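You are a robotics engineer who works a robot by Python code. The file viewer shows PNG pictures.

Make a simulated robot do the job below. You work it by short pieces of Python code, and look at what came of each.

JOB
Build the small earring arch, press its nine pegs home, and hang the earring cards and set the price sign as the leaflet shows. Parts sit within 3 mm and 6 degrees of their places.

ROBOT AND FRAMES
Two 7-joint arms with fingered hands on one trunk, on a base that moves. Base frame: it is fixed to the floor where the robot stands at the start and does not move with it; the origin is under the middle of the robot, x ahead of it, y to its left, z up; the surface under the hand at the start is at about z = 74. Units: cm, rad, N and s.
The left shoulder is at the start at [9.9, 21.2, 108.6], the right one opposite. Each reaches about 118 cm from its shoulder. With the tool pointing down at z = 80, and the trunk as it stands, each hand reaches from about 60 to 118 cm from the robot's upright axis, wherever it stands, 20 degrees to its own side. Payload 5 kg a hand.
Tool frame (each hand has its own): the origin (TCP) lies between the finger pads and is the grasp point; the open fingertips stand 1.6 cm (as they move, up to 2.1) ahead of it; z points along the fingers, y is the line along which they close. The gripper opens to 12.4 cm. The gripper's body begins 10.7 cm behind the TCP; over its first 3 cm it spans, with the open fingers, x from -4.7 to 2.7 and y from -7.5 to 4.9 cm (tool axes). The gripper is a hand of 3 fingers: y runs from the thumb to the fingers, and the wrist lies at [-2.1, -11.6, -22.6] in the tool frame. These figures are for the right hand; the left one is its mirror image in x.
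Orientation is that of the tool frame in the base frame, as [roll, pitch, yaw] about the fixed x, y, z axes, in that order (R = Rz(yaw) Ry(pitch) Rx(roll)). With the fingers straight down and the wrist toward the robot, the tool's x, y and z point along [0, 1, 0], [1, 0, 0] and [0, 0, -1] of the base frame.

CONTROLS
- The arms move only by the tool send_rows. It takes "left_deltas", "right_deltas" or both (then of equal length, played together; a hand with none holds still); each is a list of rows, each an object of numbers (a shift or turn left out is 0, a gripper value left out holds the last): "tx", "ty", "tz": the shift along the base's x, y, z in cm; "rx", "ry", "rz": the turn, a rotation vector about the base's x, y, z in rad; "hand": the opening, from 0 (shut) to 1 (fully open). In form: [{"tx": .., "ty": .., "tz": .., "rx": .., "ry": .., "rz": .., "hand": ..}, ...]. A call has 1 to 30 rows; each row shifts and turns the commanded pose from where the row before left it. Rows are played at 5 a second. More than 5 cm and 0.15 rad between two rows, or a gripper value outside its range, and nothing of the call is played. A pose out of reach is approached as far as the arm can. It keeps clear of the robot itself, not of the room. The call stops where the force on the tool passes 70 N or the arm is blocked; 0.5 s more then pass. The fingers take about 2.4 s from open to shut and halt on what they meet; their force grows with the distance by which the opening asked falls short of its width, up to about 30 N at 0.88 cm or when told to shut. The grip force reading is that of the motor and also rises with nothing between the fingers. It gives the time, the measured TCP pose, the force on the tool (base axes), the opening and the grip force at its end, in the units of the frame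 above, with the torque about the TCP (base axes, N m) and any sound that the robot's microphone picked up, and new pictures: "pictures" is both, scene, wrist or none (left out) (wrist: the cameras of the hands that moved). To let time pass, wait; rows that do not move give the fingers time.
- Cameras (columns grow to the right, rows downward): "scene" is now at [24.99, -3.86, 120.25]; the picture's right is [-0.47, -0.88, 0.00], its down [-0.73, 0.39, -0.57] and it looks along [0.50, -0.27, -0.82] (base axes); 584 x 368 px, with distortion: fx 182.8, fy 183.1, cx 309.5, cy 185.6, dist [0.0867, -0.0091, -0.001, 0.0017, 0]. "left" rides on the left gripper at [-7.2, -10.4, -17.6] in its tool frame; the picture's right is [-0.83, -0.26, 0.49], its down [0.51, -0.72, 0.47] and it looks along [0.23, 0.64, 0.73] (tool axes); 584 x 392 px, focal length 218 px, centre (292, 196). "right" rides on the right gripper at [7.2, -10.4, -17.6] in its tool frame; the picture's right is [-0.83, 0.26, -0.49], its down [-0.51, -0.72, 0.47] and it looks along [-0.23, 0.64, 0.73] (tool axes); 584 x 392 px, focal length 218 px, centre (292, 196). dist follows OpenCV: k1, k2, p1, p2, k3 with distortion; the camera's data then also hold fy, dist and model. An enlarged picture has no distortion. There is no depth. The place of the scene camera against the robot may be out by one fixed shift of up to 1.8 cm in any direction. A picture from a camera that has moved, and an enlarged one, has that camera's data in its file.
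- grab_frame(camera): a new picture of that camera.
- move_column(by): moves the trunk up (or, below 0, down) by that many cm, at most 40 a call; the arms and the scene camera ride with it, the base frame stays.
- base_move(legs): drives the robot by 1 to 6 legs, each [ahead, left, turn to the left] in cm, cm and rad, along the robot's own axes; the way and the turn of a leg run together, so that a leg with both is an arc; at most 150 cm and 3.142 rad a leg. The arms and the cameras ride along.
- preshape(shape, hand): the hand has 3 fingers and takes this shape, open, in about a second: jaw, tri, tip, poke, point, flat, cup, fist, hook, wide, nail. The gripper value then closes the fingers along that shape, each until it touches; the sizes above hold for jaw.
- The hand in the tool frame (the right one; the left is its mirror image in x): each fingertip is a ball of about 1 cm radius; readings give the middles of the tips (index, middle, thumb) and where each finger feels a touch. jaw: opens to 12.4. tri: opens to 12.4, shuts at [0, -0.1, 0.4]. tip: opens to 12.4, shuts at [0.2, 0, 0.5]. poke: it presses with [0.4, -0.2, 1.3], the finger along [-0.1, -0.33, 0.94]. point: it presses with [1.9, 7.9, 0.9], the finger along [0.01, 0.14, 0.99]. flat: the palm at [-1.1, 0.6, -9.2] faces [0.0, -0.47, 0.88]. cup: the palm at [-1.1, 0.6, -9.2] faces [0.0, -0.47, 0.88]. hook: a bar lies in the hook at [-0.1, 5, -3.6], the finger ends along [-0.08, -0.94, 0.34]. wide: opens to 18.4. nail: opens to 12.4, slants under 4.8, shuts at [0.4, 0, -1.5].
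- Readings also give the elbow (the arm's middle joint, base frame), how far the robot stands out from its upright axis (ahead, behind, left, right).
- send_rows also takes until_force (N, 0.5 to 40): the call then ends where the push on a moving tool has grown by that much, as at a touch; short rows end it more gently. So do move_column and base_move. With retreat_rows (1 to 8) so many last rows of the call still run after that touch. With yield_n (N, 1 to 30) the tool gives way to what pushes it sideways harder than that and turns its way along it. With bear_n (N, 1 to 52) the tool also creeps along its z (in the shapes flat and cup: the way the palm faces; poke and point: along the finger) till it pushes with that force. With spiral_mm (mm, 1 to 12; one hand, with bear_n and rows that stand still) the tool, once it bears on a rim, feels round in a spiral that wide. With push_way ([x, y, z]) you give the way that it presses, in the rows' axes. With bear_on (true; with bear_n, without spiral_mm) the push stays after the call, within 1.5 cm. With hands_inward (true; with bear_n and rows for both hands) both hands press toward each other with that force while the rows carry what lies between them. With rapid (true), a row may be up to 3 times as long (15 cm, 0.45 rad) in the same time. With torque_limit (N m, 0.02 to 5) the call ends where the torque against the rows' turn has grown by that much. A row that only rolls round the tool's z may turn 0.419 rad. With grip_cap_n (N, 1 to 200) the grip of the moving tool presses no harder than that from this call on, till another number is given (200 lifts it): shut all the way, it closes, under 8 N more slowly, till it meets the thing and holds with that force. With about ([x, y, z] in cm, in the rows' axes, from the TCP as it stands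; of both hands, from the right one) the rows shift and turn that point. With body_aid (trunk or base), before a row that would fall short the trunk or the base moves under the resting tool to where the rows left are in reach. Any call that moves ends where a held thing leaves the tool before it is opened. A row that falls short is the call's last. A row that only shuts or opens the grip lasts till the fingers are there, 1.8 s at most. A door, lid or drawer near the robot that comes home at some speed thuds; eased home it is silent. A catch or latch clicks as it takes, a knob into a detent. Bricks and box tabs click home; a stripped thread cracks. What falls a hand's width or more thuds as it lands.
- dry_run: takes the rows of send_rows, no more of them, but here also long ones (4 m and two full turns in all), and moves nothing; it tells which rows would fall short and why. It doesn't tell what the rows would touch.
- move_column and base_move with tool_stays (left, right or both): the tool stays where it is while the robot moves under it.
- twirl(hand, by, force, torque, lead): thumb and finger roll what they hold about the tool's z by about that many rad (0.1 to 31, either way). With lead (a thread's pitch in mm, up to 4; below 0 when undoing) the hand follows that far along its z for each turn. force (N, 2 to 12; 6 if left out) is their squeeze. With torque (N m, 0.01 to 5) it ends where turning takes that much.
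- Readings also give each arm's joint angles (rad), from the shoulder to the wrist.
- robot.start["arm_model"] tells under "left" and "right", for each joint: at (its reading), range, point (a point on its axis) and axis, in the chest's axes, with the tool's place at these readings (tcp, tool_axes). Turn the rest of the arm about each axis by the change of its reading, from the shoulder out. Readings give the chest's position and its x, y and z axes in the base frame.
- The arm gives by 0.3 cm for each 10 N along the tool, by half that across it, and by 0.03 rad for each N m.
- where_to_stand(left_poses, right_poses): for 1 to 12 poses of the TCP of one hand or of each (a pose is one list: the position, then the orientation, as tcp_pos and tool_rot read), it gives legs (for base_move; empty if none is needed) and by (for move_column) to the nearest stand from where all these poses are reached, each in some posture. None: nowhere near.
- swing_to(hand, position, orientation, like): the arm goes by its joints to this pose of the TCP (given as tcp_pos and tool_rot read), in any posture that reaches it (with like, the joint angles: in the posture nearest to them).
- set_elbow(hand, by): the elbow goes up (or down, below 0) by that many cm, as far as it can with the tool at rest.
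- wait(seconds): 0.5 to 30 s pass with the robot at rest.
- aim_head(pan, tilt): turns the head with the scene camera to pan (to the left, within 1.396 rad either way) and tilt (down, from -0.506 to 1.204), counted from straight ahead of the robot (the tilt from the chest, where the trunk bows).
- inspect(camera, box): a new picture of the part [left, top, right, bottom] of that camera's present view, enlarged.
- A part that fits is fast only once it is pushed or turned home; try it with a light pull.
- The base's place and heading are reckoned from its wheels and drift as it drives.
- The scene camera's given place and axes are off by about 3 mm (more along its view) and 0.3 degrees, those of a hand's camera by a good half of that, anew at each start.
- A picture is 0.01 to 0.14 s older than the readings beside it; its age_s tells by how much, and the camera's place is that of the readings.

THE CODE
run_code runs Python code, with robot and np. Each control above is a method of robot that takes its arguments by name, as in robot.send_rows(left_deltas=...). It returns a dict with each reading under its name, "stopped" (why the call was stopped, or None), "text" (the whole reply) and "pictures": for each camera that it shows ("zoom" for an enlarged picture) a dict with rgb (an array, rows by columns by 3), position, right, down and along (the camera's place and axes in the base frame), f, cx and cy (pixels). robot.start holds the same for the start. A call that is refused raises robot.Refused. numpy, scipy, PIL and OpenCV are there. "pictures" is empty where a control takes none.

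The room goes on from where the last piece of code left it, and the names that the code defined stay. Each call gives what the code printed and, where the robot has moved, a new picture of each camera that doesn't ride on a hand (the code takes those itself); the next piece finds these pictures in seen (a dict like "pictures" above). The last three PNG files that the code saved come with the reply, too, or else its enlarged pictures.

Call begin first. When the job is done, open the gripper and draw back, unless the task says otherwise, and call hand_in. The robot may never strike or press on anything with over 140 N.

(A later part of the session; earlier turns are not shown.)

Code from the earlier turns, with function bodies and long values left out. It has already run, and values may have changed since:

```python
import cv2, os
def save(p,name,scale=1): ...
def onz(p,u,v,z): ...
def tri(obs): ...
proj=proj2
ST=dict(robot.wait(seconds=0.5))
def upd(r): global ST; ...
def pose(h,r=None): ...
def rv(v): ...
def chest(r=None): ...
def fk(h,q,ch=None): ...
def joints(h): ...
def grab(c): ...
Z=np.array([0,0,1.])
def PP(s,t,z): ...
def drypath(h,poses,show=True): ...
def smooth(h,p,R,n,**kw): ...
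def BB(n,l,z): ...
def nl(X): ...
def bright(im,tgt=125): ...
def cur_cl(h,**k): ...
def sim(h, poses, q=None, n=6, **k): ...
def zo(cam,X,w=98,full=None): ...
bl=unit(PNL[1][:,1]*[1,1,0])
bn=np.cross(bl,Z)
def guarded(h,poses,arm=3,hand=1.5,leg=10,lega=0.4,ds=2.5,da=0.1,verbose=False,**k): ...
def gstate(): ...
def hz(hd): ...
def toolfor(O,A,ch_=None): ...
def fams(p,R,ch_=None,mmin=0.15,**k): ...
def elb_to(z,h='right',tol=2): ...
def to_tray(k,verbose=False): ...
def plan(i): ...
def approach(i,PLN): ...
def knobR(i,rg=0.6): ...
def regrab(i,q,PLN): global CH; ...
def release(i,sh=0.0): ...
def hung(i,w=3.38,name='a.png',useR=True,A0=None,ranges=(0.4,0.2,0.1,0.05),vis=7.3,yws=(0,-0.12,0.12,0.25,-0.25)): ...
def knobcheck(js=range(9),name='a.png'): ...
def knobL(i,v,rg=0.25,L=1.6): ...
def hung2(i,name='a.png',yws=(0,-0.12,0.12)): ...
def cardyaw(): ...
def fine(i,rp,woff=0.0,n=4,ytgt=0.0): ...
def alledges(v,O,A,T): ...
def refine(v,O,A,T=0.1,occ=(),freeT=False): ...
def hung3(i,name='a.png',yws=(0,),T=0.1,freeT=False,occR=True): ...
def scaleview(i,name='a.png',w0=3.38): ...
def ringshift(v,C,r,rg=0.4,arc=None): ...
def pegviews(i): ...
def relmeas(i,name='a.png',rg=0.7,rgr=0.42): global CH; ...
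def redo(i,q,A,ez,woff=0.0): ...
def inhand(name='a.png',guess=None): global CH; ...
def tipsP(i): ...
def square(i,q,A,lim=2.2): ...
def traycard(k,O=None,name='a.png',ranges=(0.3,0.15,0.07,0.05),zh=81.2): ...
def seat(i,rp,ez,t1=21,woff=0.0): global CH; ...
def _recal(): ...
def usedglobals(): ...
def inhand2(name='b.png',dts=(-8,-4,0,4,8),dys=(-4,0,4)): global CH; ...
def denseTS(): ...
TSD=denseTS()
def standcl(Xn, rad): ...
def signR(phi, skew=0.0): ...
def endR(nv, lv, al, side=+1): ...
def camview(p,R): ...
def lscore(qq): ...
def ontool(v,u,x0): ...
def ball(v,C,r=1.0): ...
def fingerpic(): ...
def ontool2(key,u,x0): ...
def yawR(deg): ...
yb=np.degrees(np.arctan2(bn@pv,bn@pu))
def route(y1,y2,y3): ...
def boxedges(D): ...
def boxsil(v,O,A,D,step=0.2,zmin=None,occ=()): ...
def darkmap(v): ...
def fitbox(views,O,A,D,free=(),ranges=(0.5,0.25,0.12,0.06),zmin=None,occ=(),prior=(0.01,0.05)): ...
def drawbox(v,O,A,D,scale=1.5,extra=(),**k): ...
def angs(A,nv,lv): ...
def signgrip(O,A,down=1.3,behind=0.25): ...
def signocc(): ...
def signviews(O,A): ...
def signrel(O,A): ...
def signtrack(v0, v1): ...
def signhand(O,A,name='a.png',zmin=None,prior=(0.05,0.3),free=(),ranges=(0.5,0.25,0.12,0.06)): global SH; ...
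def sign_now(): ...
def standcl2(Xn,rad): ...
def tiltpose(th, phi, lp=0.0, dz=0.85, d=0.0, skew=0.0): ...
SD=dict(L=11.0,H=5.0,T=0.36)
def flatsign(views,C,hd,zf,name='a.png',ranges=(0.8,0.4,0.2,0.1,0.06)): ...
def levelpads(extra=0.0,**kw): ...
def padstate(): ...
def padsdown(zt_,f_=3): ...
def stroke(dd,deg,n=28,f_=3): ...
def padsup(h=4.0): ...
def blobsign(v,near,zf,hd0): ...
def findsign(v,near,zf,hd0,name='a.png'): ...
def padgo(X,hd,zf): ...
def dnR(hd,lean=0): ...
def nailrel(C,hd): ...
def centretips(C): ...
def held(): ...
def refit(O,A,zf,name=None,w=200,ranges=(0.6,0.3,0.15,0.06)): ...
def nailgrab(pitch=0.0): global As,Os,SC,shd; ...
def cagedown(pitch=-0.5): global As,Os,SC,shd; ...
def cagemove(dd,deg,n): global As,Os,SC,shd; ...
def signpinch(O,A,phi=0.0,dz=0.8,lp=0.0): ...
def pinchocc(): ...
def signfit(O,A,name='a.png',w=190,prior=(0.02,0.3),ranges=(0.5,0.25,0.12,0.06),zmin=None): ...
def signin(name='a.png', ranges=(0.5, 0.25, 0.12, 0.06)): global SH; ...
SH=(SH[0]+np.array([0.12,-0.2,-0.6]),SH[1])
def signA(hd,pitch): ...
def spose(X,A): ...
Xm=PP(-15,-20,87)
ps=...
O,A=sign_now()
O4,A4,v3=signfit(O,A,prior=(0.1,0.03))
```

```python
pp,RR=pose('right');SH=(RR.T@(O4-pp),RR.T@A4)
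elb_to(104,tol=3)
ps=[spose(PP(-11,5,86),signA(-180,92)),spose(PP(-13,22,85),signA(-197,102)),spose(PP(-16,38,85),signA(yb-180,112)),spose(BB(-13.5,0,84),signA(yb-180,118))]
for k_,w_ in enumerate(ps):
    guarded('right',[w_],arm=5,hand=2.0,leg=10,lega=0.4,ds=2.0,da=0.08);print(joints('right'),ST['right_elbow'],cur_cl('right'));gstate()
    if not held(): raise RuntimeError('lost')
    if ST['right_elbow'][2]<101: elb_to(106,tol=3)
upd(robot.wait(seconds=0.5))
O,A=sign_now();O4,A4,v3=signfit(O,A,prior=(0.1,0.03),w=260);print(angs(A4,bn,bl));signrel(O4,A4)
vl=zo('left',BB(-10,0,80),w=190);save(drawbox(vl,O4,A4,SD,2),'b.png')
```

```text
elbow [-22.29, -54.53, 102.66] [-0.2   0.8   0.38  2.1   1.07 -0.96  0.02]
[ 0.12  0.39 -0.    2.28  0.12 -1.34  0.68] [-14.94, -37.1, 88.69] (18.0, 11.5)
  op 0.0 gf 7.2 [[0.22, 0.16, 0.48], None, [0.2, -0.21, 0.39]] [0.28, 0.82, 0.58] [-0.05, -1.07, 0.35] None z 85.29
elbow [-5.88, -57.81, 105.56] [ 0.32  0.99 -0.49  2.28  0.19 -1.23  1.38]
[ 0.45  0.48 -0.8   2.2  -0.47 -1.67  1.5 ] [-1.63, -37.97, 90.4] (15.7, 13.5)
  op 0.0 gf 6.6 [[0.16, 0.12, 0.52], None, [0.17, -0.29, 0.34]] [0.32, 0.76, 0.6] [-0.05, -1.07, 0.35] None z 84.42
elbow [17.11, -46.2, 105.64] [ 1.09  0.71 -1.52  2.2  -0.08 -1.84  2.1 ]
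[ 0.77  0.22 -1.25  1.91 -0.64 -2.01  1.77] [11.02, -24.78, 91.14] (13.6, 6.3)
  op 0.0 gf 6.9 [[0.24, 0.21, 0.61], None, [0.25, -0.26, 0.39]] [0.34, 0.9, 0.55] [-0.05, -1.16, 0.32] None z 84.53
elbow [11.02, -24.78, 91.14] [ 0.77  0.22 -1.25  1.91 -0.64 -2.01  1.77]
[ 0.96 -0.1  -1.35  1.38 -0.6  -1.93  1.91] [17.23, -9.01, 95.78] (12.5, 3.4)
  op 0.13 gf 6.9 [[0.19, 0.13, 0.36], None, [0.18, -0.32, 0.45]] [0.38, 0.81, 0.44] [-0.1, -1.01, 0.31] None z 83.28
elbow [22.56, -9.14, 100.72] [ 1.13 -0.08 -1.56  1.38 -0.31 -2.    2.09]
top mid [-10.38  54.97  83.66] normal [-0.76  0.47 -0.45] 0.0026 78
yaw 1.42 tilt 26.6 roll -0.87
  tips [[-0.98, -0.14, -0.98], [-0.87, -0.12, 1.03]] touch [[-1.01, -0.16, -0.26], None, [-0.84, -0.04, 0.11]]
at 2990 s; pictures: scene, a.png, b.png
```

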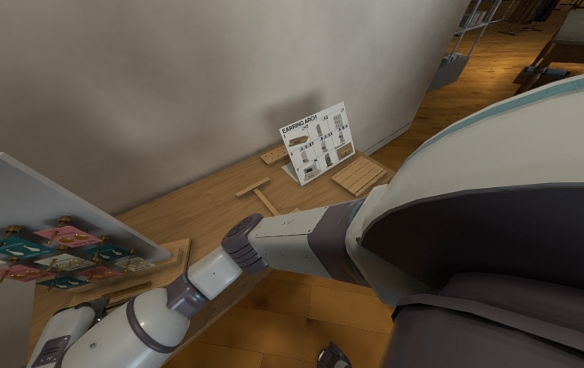

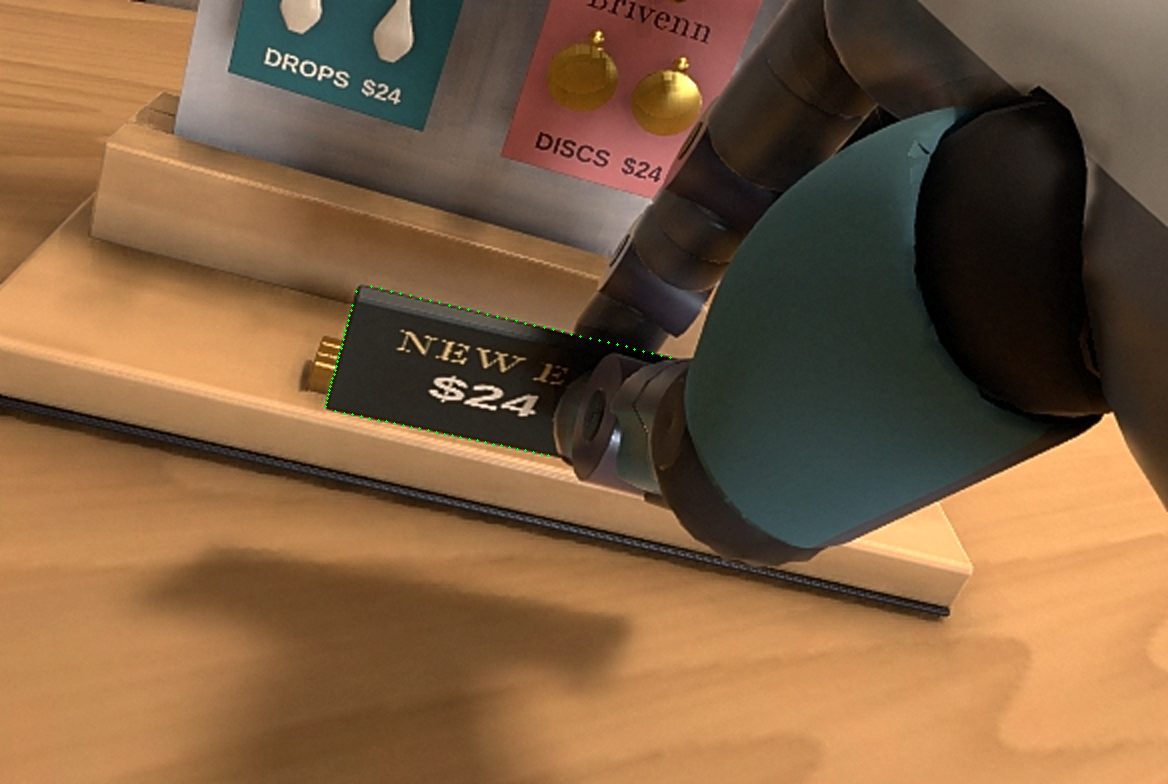

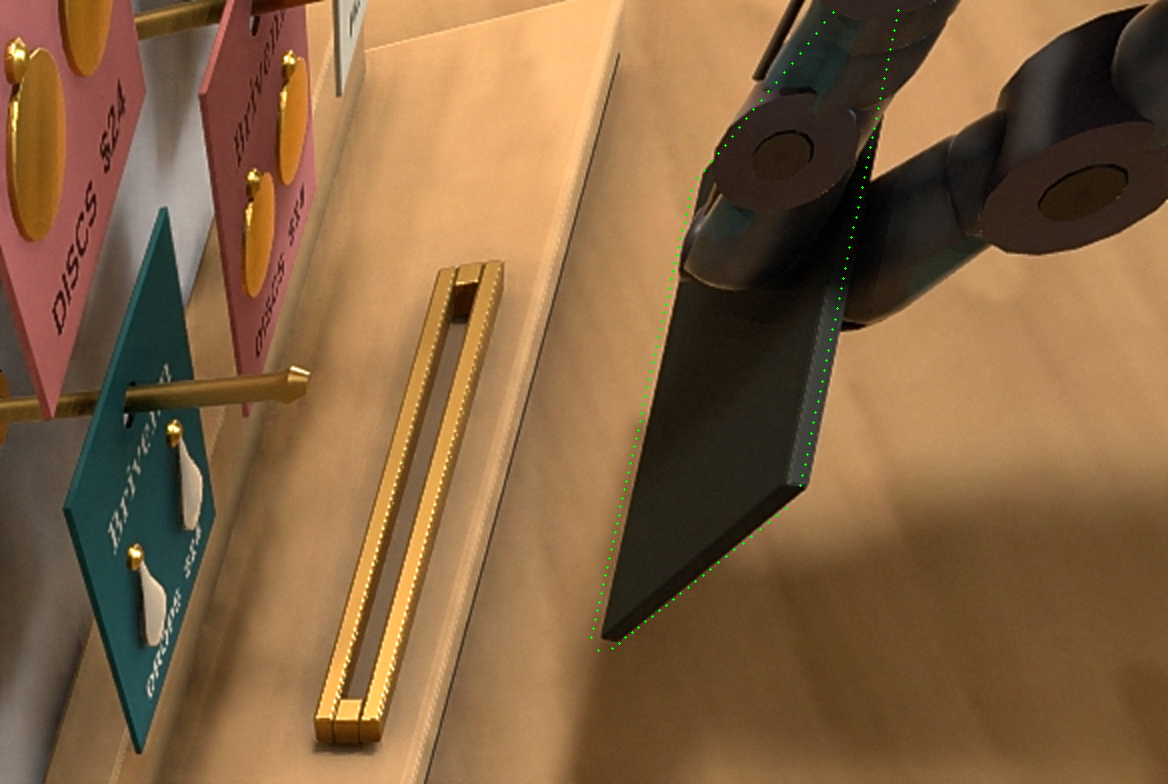

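```python
import inspect as _insp
pp,RR=pose('right');SH=(RR.T@(O4-pp),RR.T@A4);print(SH)
gstate();print(joints('right'),ST['right_elbow'])
O,A=sign_now();print(nl(O),angs(A,bn,bl))
vl=zo('left',BB(-9,0,79),w=130);vr=zo('right',BB(-9,0,79),w=260)
save(cv2.resize(bright(vl['rgb'],115),None,fx=2,fy=2,interpolation=cv2.INTER_CUBIC),'a.png')
save(cv2.resize(bright(vr['rgb'],115),None,fx=2,fy=2,interpolation=cv2.INTER_CUBIC),'b.png')
s_=grab('scene');save(cv2.resize(bright(s_['rgb'],115),None,fx=2,fy=2,interpolation=cv2.INTER_CUBIC),'c.png')
```

```text
(array([ 0.49, -0.13, -0.41]), array([[ 0.2 ,  0.96, -0.17],
       [ 0.08, -0.19, -0.98],
       [-0.98,  0.19, -0.12]]))
  op 0.02 gf 6.6 [[0.17, 0.07, 0.57], None, [0.26, -0.3, 0.38]] [0.32, 0.77, 0.63] [0.02, -1.19, 0.29] [-0.25, 0.21, 0.19] z 83.27
[ 1.13 -0.08 -1.56  1.38 -0.31 -2.    2.09] [22.56, -9.14, 100.72]
[-13.38  -0.09  83.66] yaw 1.42 tilt 26.6 roll -0.87
at 2990 s; pictures: a.png, b.png, c.png
```

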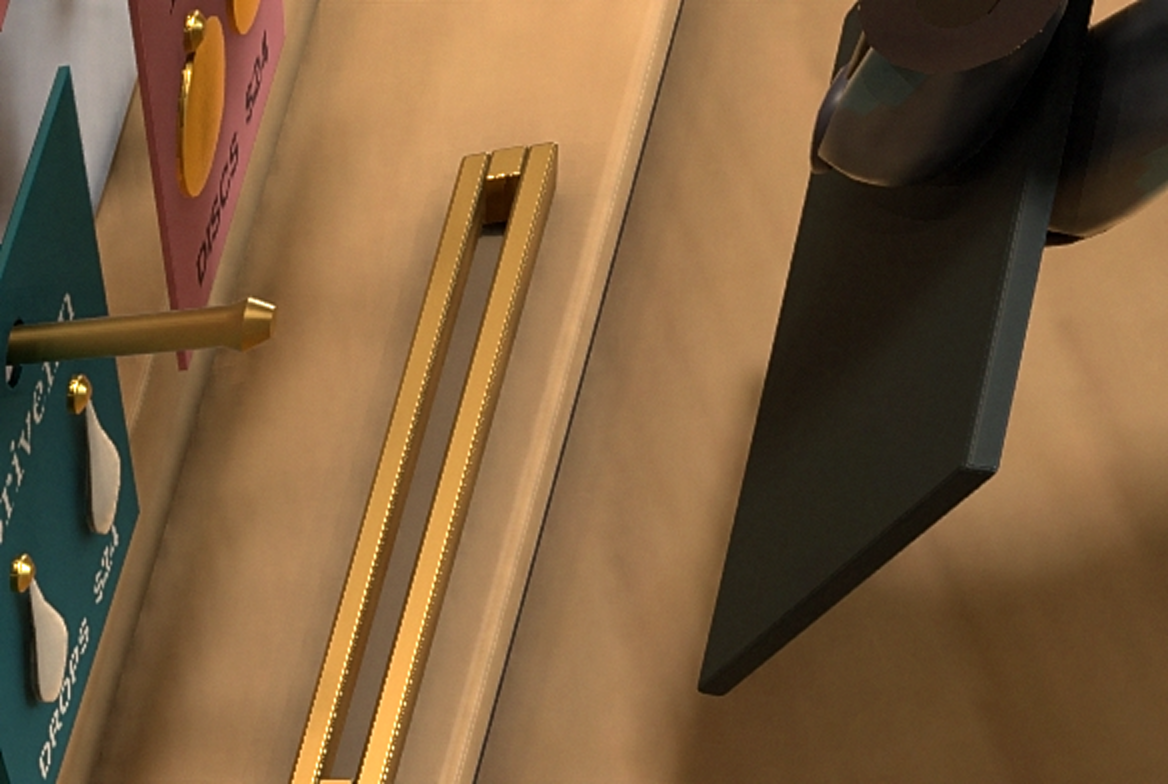

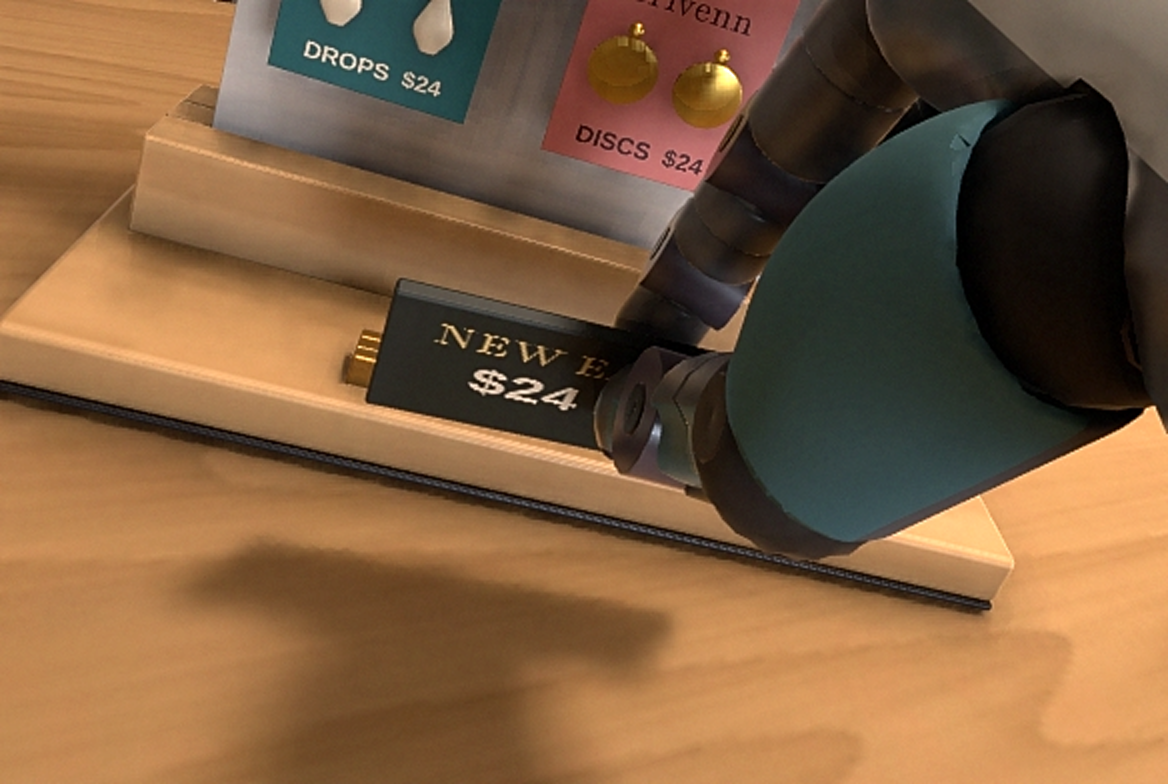

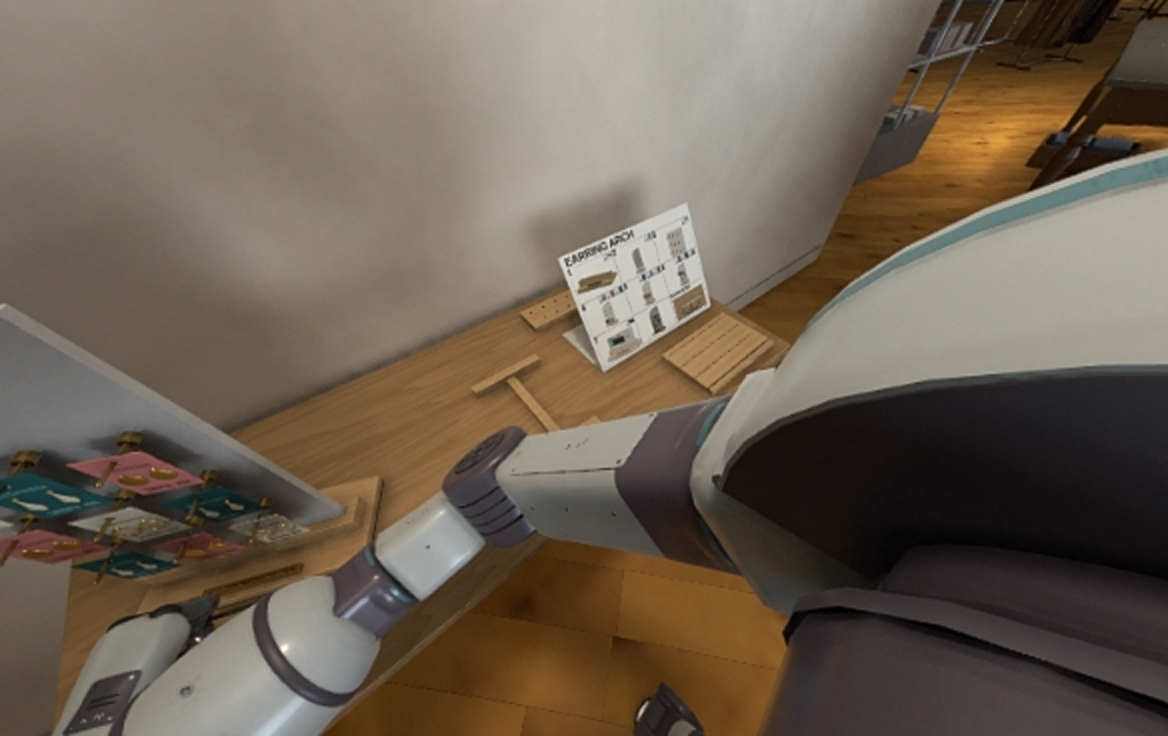

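```python
print(cur_cl('right'))
upd(robot.set_elbow(hand='right',by=-5));print(joints('right'),ST['right_elbow'],cur_cl('right'));gstate()
O,A=sign_now();O4,A4,v=signfit(O,A,prior=(0.1,0.03),w=190);print(nl(O4).round(2),angs(A4,bn,bl))
signrel(O4,A4)
```

```text
(12.0, 3.4)
[ 0.96 -0.1  -1.36  1.38 -0.59 -1.93  1.92] [17.58, -8.93, 95.93] (12.5, 3.5)
  op 0.02 gf 6.8 [[0.22, 0.09, 0.49], None, [0.23, -0.25, 0.39]] [0.27, 0.74, 0.56] [0.02, -1.19, 0.29] None z 83.25
top mid [-10.42  54.94  83.62] normal [-0.76  0.46 -0.45] 0.0008 78
[-13.4   -0.13  83.62] yaw 1.75 tilt 26.9 roll -0.98
  tips [[-0.91, -0.21, -0.95], [-0.85, -0.12, 1.01]] touch [[-0.9, -0.14, -0.3], None, [-0.83, -0.08, 0.05]]
at 2991 s; pictures: scene, a.png
```

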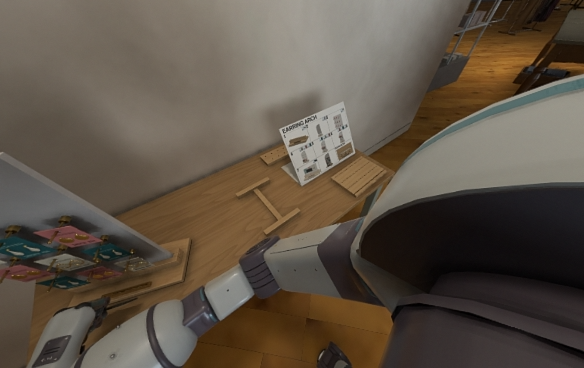

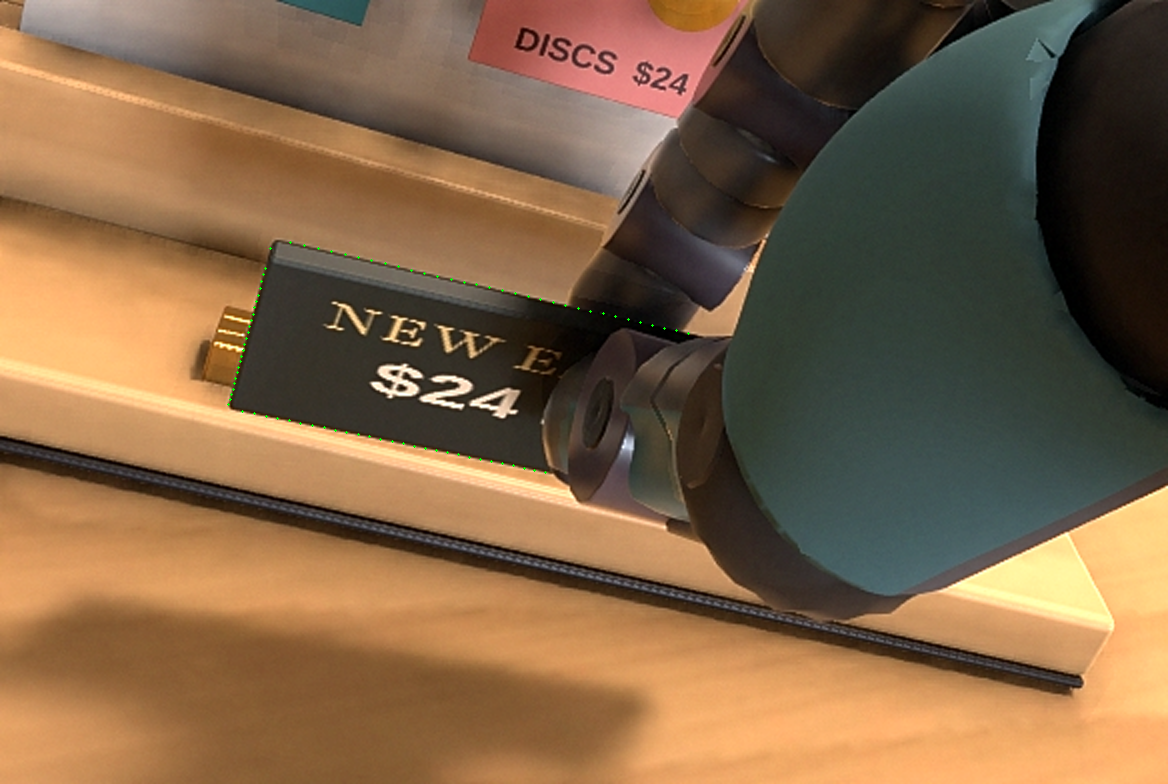

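```python
print(SD)
def setSH(O,A):
    global SH
    pp,RR=pose('right');SH=(RR.T@(O-pp),RR.T@A)
setSH(O4,A4)
def signat(n,l,z,tilt,yaw=0.0,roll=0.0):
    # sign pose whose low (front-bottom) edge's middle lies at (n,l,z)
    A=signA(yb-180+yaw,90+tilt);A=rv(hz(yb)*np.radians(roll))@A
    return BB(n,l,z)+A[:,0]*SD['H']-A[:,2]*SD['T']/2,A
def lowedge(O,A): return nl(O-A[:,0]*SD['H']+A[:,2]*SD['T']/2)
def handcl2(p,R):
    S_=TSD.copy();X=S_[:,:3]@R.T+p;Xn=np.array([nl(x) for x in X]);return {k:round(v,2) for k,v in standcl2(Xn,S_[:,3]).items()}
print(lowedge(O4,A4),angs(signat(0,0,0,25,2,1)[1],bn,bl))
for tl,zz in [(27,78.5),(27,77.5),(25,77.4),(22,77.3),(20,77.2),(18,77.1),(15,77.0)]:
    O,A=signat(-6.6,0,zz,tl);p,R=spose(O,A);print(tl,zz,handcl2(p,R),sim('right',[(p,R)]))
```

```text
{'L': 11.0, 'H': 5.0, 'T': 0.36}
[-11.3   -0.14  79.08] yaw 2.00 tilt 25.0 roll 1.00
27 78.5 {'card': 1.49, 'peg': 0.98, 'block': 4.76, 'plate': 4.5, 'table': 6.52} {'arm': 11.0, 'hand': -1.2, 'mg': 0.09, 'err': 0.0, 'q': array([ 0.98, -0.08, -1.32,  1.33, -0.57, -1.88,  1.94])}
27 77.5 {'card': 1.49, 'peg': 1.39, 'block': 4.32, 'plate': 3.53, 'table': 5.52} {'arm': 11.1, 'hand': -1.2, 'mg': 0.09, 'err': 0.0, 'q': array([ 0.98, -0.08, -1.33,  1.31, -0.57, -1.86,  1.96])}
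25 77.4 {'card': 1.21, 'peg': 1.1, 'block': 4.15, 'plate': 3.49, 'table': 5.51} {'arm': 10.7, 'hand': -1.5, 'mg': 0.09, 'err': 0.0, 'q': array([ 0.97, -0.07, -1.31,  1.32, -0.55, -1.86,  1.95])}
22 77.3 {'card': 0.81, 'peg': 0.59, 'block': 3.9, 'plate': 3.47, 'table': 5.53} {'arm': 10.2, 'hand': -2.0, 'mg': 0.09, 'err': 0.0, 'q': array([ 0.97, -0.07, -1.28,  1.34, -0.51, -1.84,  1.93])}
20 77.2 {'card': 0.56, 'peg': 0.31, 'block': 3.73, 'plate': 3.43, 'table': 5.51} {'arm': 9.8, 'hand': -2.3, 'mg': 0.09, 'err': 0.0, 'q': array([ 0.97, -0.07, -1.26,  1.35, -0.49, -1.84,  1.92])}
18 77.1 {'card': 0.33, 'peg': 0.13, 'block': 3.55, 'plate': 3.38, 'table': 5.48} {'arm': 9.4, 'hand': -2.7, 'mg': 0.09, 'err': 0.0, 'q': array([ 0.97, -0.06, -1.24,  1.36, -0.46, -1.83,  1.91])}
15 77.0 {'card': -0.02, 'peg': -0.11, 'block': 3.3, 'plate': 3.36, 'table': 5.49} {'arm': 8.8, 'hand': -3.1, 'mg': 0.1, 'err': 0.0, 'q': array([ 0.97, -0.06, -1.21,  1.37, -0.42, -1.82,  1.9 ])}
at 2991 s; pictures: none, as the robot has not moved
```

```python
O,A=signat(-8.0,-0.1,78.5,27);p,R=spose(O,A);print(handcl2(p,R))
r=smooth('right',p,R,10);gstate();print(joints('right'))
O,A=sign_now();O4,A4,v=signfit(O,A,prior=(0.1,0.03),w=190,name='b.png');print(lowedge(O4,A4).round(2),angs(A4,bn,bl))
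vl=zo('left',BB(-7.5,0.8,80),w=150)
save(drawbox(vl,O4,A4,SD,2),'a.png')
```

```text
{'card': 2.83, 'peg': 2.16, 'block': 6.0, 'plate': 4.95, 'table': 6.52}
  op 0.03 gf 7.0 [[0.25, 0.14, 0.33], None, [0.21, -0.34, 0.48]] [0.27, 0.74, 0.56] [0.02, -1.19, 0.29] None z 82.71
[ 1.04 -0.07 -1.42  1.34 -0.47 -1.93  2.01]
top mid [-7.49 53.54 83.26] normal [-0.73  0.5  -0.47] 0.0016 78
[-7.97 -0.19 78.76] yaw -0.54 tilt 28.0 roll 0.50
at 2994 s; pictures: scene, b.png, a.png
```

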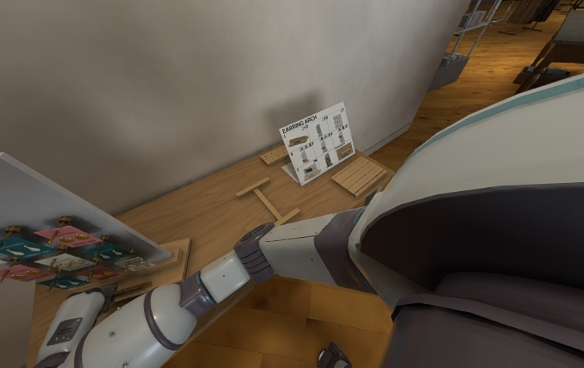

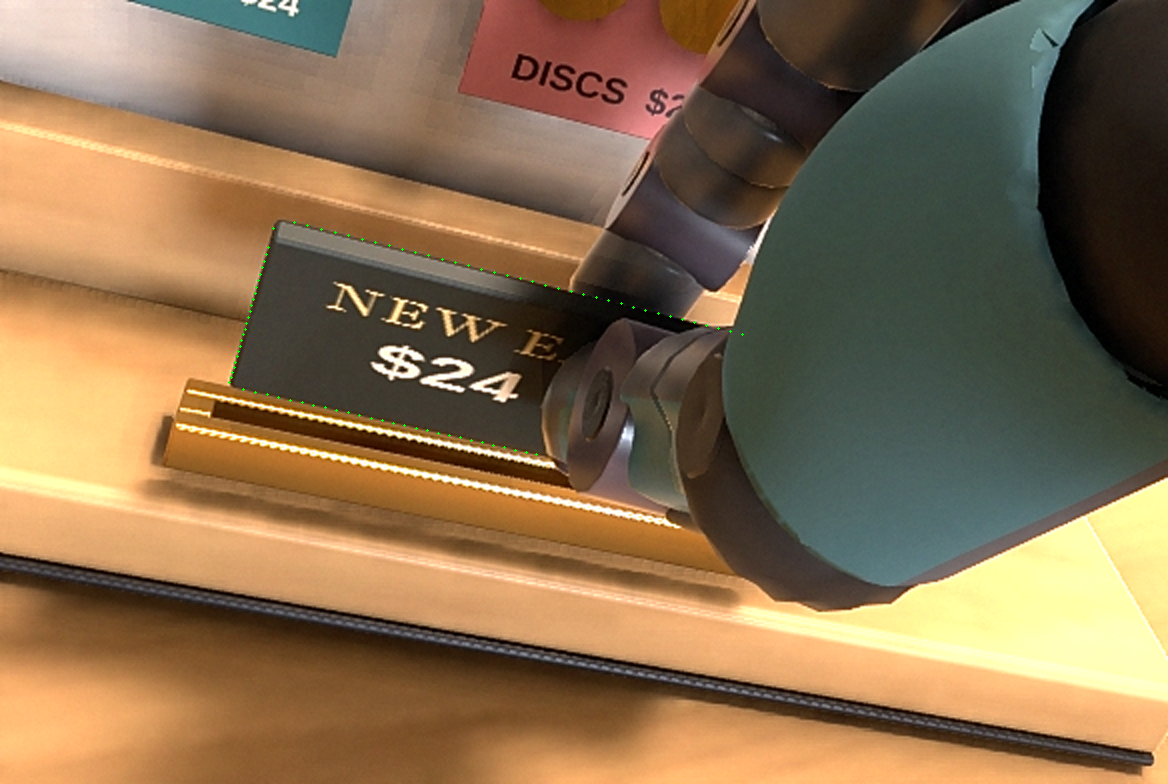

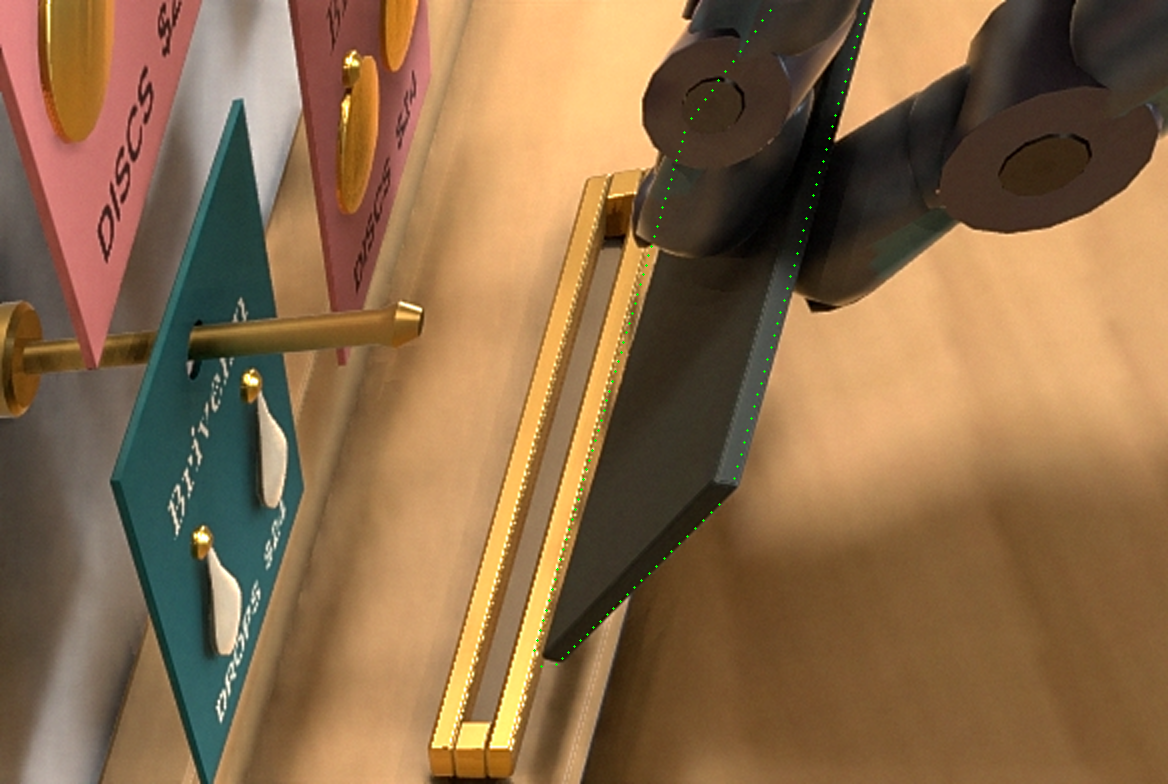

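```python
def crop(v,X,r=60,s=8,pts=(),br=None):
    u=proj(v,X)[0];x0,y0=int(u[0]-r),int(u[1]-r*0.75);im=v['rgb'] if br is None else bright(v['rgb'],br)
    M=np.array([[s,0,-x0*s+(s-1)/2],[0,s,-y0*s+(s-1)/2]],float);o=cv2.warpAffine(im,M,(2*r*s,int(1.5*r*s)),flags=cv2.INTER_CUBIC)
    for P_,col in pts:
        for q in proj(v,P_): cv2.circle(o,(int(round((q[0]-x0)*s-0.5)),int(round((q[1]-y0)*s-0.5))),2,col,-1)
    return o,(x0,y0,s)
def slotpts(n0=-6.42,l0=-0.1,z0=77.5,L=11.17,W=0.5,yaw=0.0,step=0.15):
    P=[]
    for s_ in(-1,1):
        for t in np.arange(-L/2,L/2+1e-6,L/round(L/step)): P.append((s_*W/2,t))
        for t in np.linspace(-W/2,W/2,4): P.append((t,s_*L/2))
    P=np.array(P);return np.array([BB(n0+x-y*np.radians(yaw),l0+y,z0) for x,y in P])
vL1=zo('left',BB(-6.6,4.3,77.8),w=98);vL2=zo('left',BB(-6.6,-3,77.8),w=98);vR1=zo('right',BB(-6.6,3.5,78.5),w=98)
SP_=slotpts()
i1,m1=crop(vL1,BB(-6.6,5.2,77.6),pts=[(SP_,(0,255,0))]);i2,m2=crop(vL2,BB(-6.6,-5.2,77.6),pts=[(SP_,(0,255,0))]);i3,m3=crop(vR1,BB(-6.6,5.2,77.7),r=80,s=6,pts=[(SP_,(0,255,0))])
save(i1,'a.png');save(i2,'b.png');save(i3,'c.png');print(m1,m2,m3,nl(vL1['position']),nl(vR1['position']))
```

```text
(224, 191, 8) (257, 83, 8) (111, 153, 6) [-12.63  24.72 109.43] [-27.14   5.24  93.64]
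at 2994 s; pictures: a.png, b.png, c.png
```

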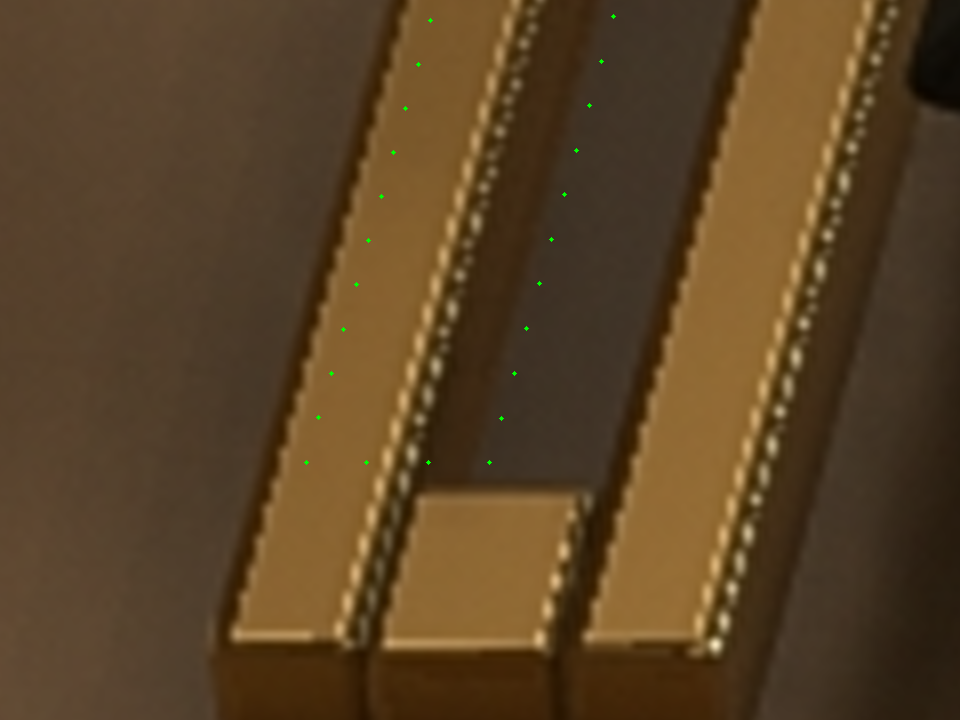

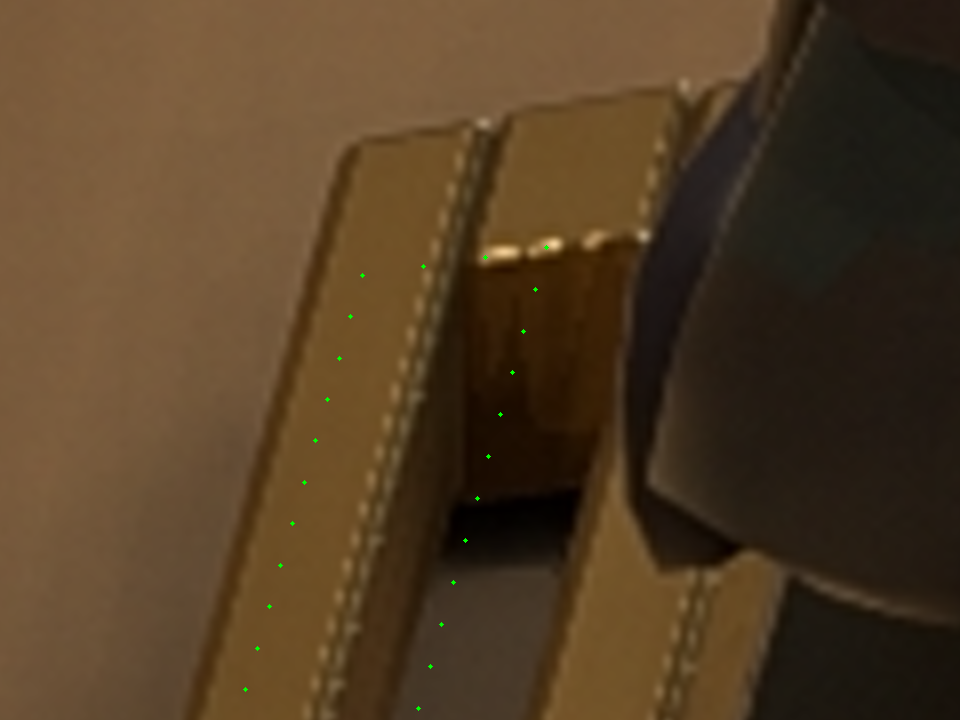

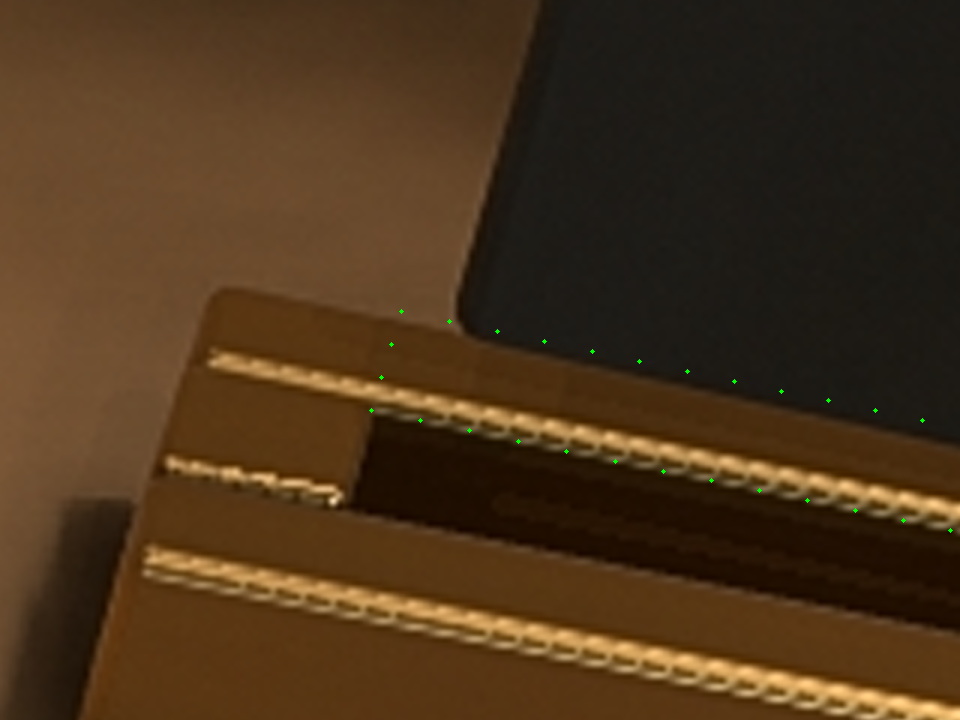

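```python
def unc(m,u,v): return m[0]+(u+0.5)/m[2],m[1]+(v+0.5)/m[2]
oL=(vL1,*unc(m1,502,487));oR=(vR1,*unc(m3,360,454))
X,res=tri([oL,oR]);print('left end',nl(X).round(3),res)
for z_ in (77.5,X[2]):
    e1=onz(*oL,z_);e2=onz(vL2,*unc(m2,565,252),z_);print(nl(e1).round(3),nl(e2).round(3),np.linalg.norm(e1-e2).round(3),np.linalg.norm(onz(vL1,*unc(m1,405,487),z_)-onz(vL1,*unc(m1,600,487),z_)).round(3),nl(onz(*oR,z_)).round(3))
```

```text
left end [-6.7   5.48 77.36] [0.00017155678171325536, 0.0001715567817095495]
[-6.73  5.57 77.5 ] [-6.73 -5.66 77.5 ] 11.224 0.526 [-6.88  5.48 77.5 ]
[-6.7   5.48 77.36] [-6.7  -5.79 77.36] 11.273 0.528 [-6.7   5.48 77.36]
at 2994 s; pictures: none, as the robot has not moved
```

```python
SL=np.array([-6.70,-0.14,77.36]);SP_=slotpts(*SL,L=11.24,W=0.52)
def signfit2(O,A,show=True,zmin=None,ranges=(0.3,0.15,0.08,0.05),wl=110,wr=150):
    vl=zo('left',O-A[:,0]*2.8+A[:,1]*2.6,w=wl);vr=zo('right',O-A[:,0]*2.8+A[:,1]*2.6,w=wr)
    O2,A2,_,e_,ni_=fitbox([vl,vr],O,A,SD,ranges=ranges,occ=pinchocc(),prior=(0.05,0.03),zmin=zmin)
    lo=O2-A2[:,0]*SD['H']+A2[:,2]*SD['T']/2
    print('low edge vs slot: mid',(nl(lo)-SL).round(2),'left',(nl(lo+A2[:,1]*5.5)-SL).round(2),'right',(nl(lo-A2[:,1]*5.5)-SL).round(2),angs(A2,bn,bl),round(e_,4),ni_)
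    if show:
        save(drawbox(vl,O2,A2,SD,2,occ=pinchocc(),zmin=zmin),'a.png');save(drawbox(vr,O2,A2,SD,2,occ=pinchocc(),zmin=zmin),'b.png')
    return O2,A2,vl,vr
print(A4[:,1]@bl)
O5,A5,vl,vr=signfit2(O4,A4)
```

```text
0.9999175405954954
low edge vs slot: mid [-1.4  -0.05  1.45] left [-1.31  5.45  1.52] right [-1.5  -5.54  1.38] yaw -0.99 tilt 27.7 roll 0.71 0.0097 138
at 2994 s; pictures: a.png, b.png
```

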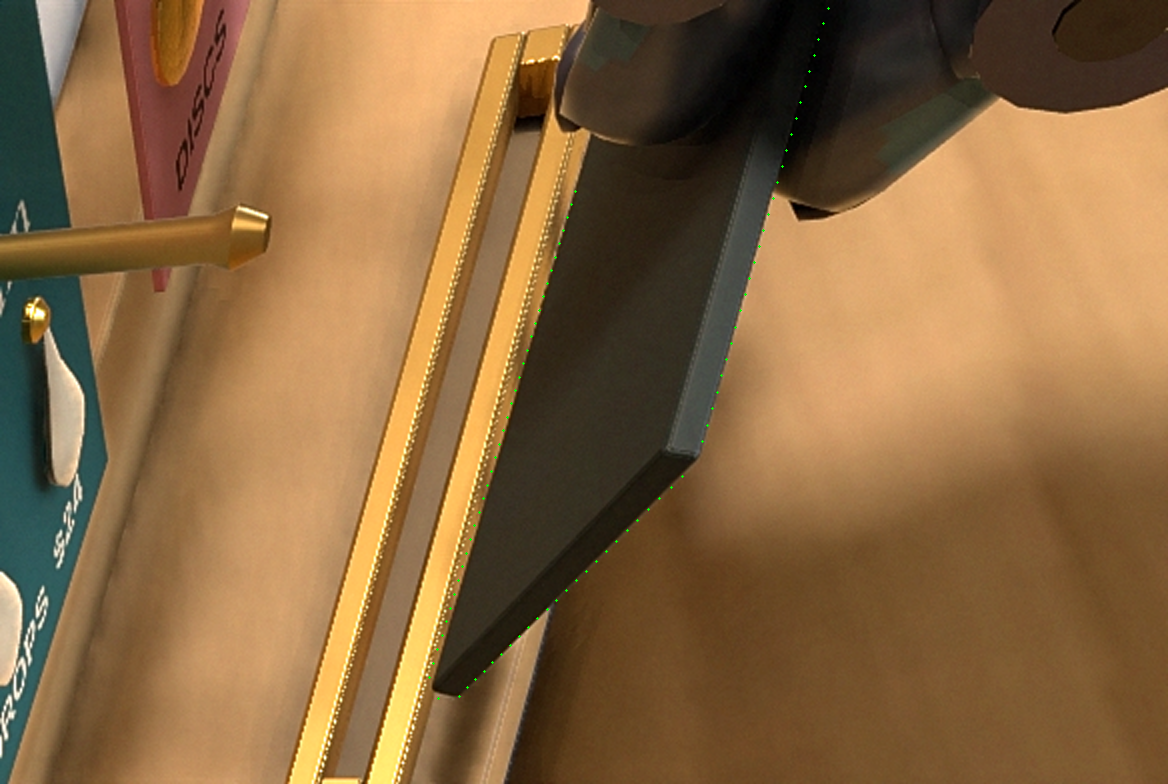

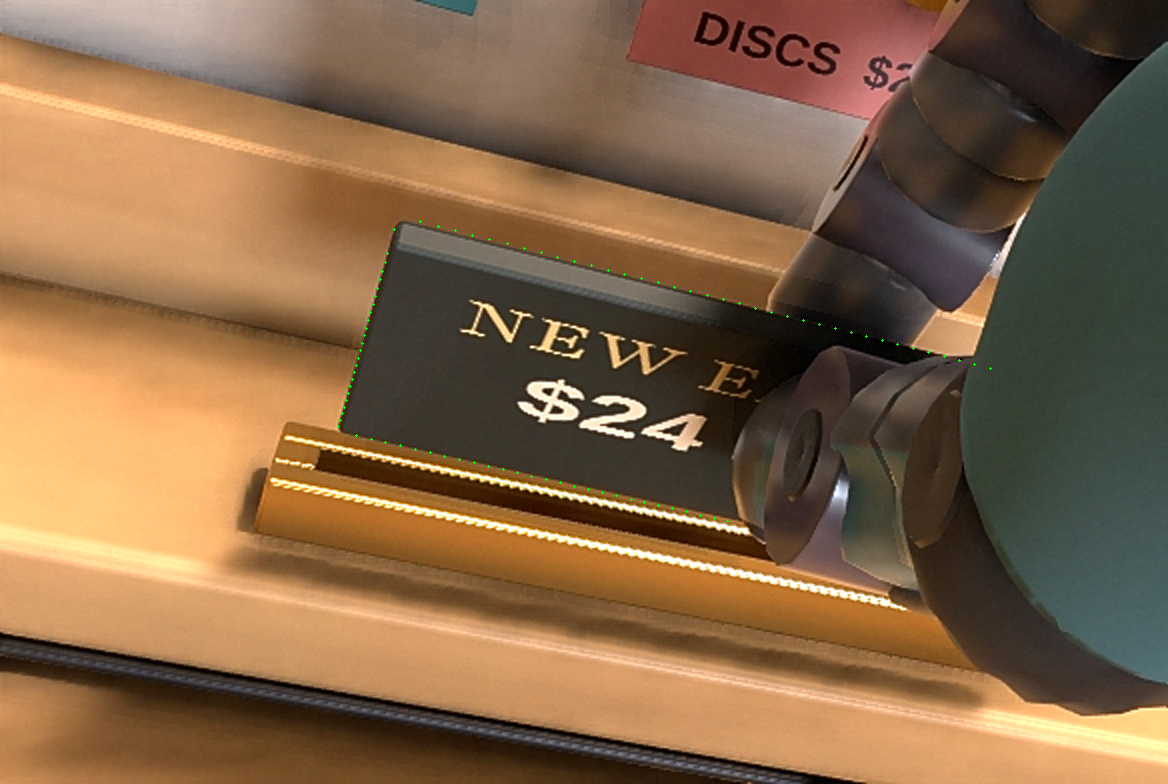

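```python
setSH(O5,A5)
def signto(dn,dl,dz,tilt,yaw=0,roll=0,n=6,**kw):
    O,A=signat(SL[0]+dn,SL[1]+dl,SL[2]+dz,tilt,yaw,roll);p,R=spose(O,A);print(handcl2(p,R))
    r=smooth('right',p,R,n,**kw);gstate();return r
r=signto(-0.15,0,0.5,27.5,n=8);print(joints('right'))
O,A=sign_now();O5,A5,vl,vr=signfit2(O,A)
```

```text
{'card': 1.59, 'peg': 1.45, 'block': 4.54, 'plate': 3.69, 'table': 5.63}
  op 0.03 gf 6.4 [[0.21, 0.1, 0.37], None, [0.23, -0.22, 0.38]] [0.27, 0.74, 0.56] [0.02, -1.19, 0.29] None z 81.9
[ 1.04 -0.06 -1.42  1.32 -0.46 -1.9   2.  ]
low edge vs slot: mid [-0.12  0.01  0.53] left [-0.06  5.5   0.53] right [-0.17 -5.49  0.53] yaw -0.60 tilt 27.6 roll -0.03 0.0164 120
at 2996 s; pictures: scene, a.png, b.png
```

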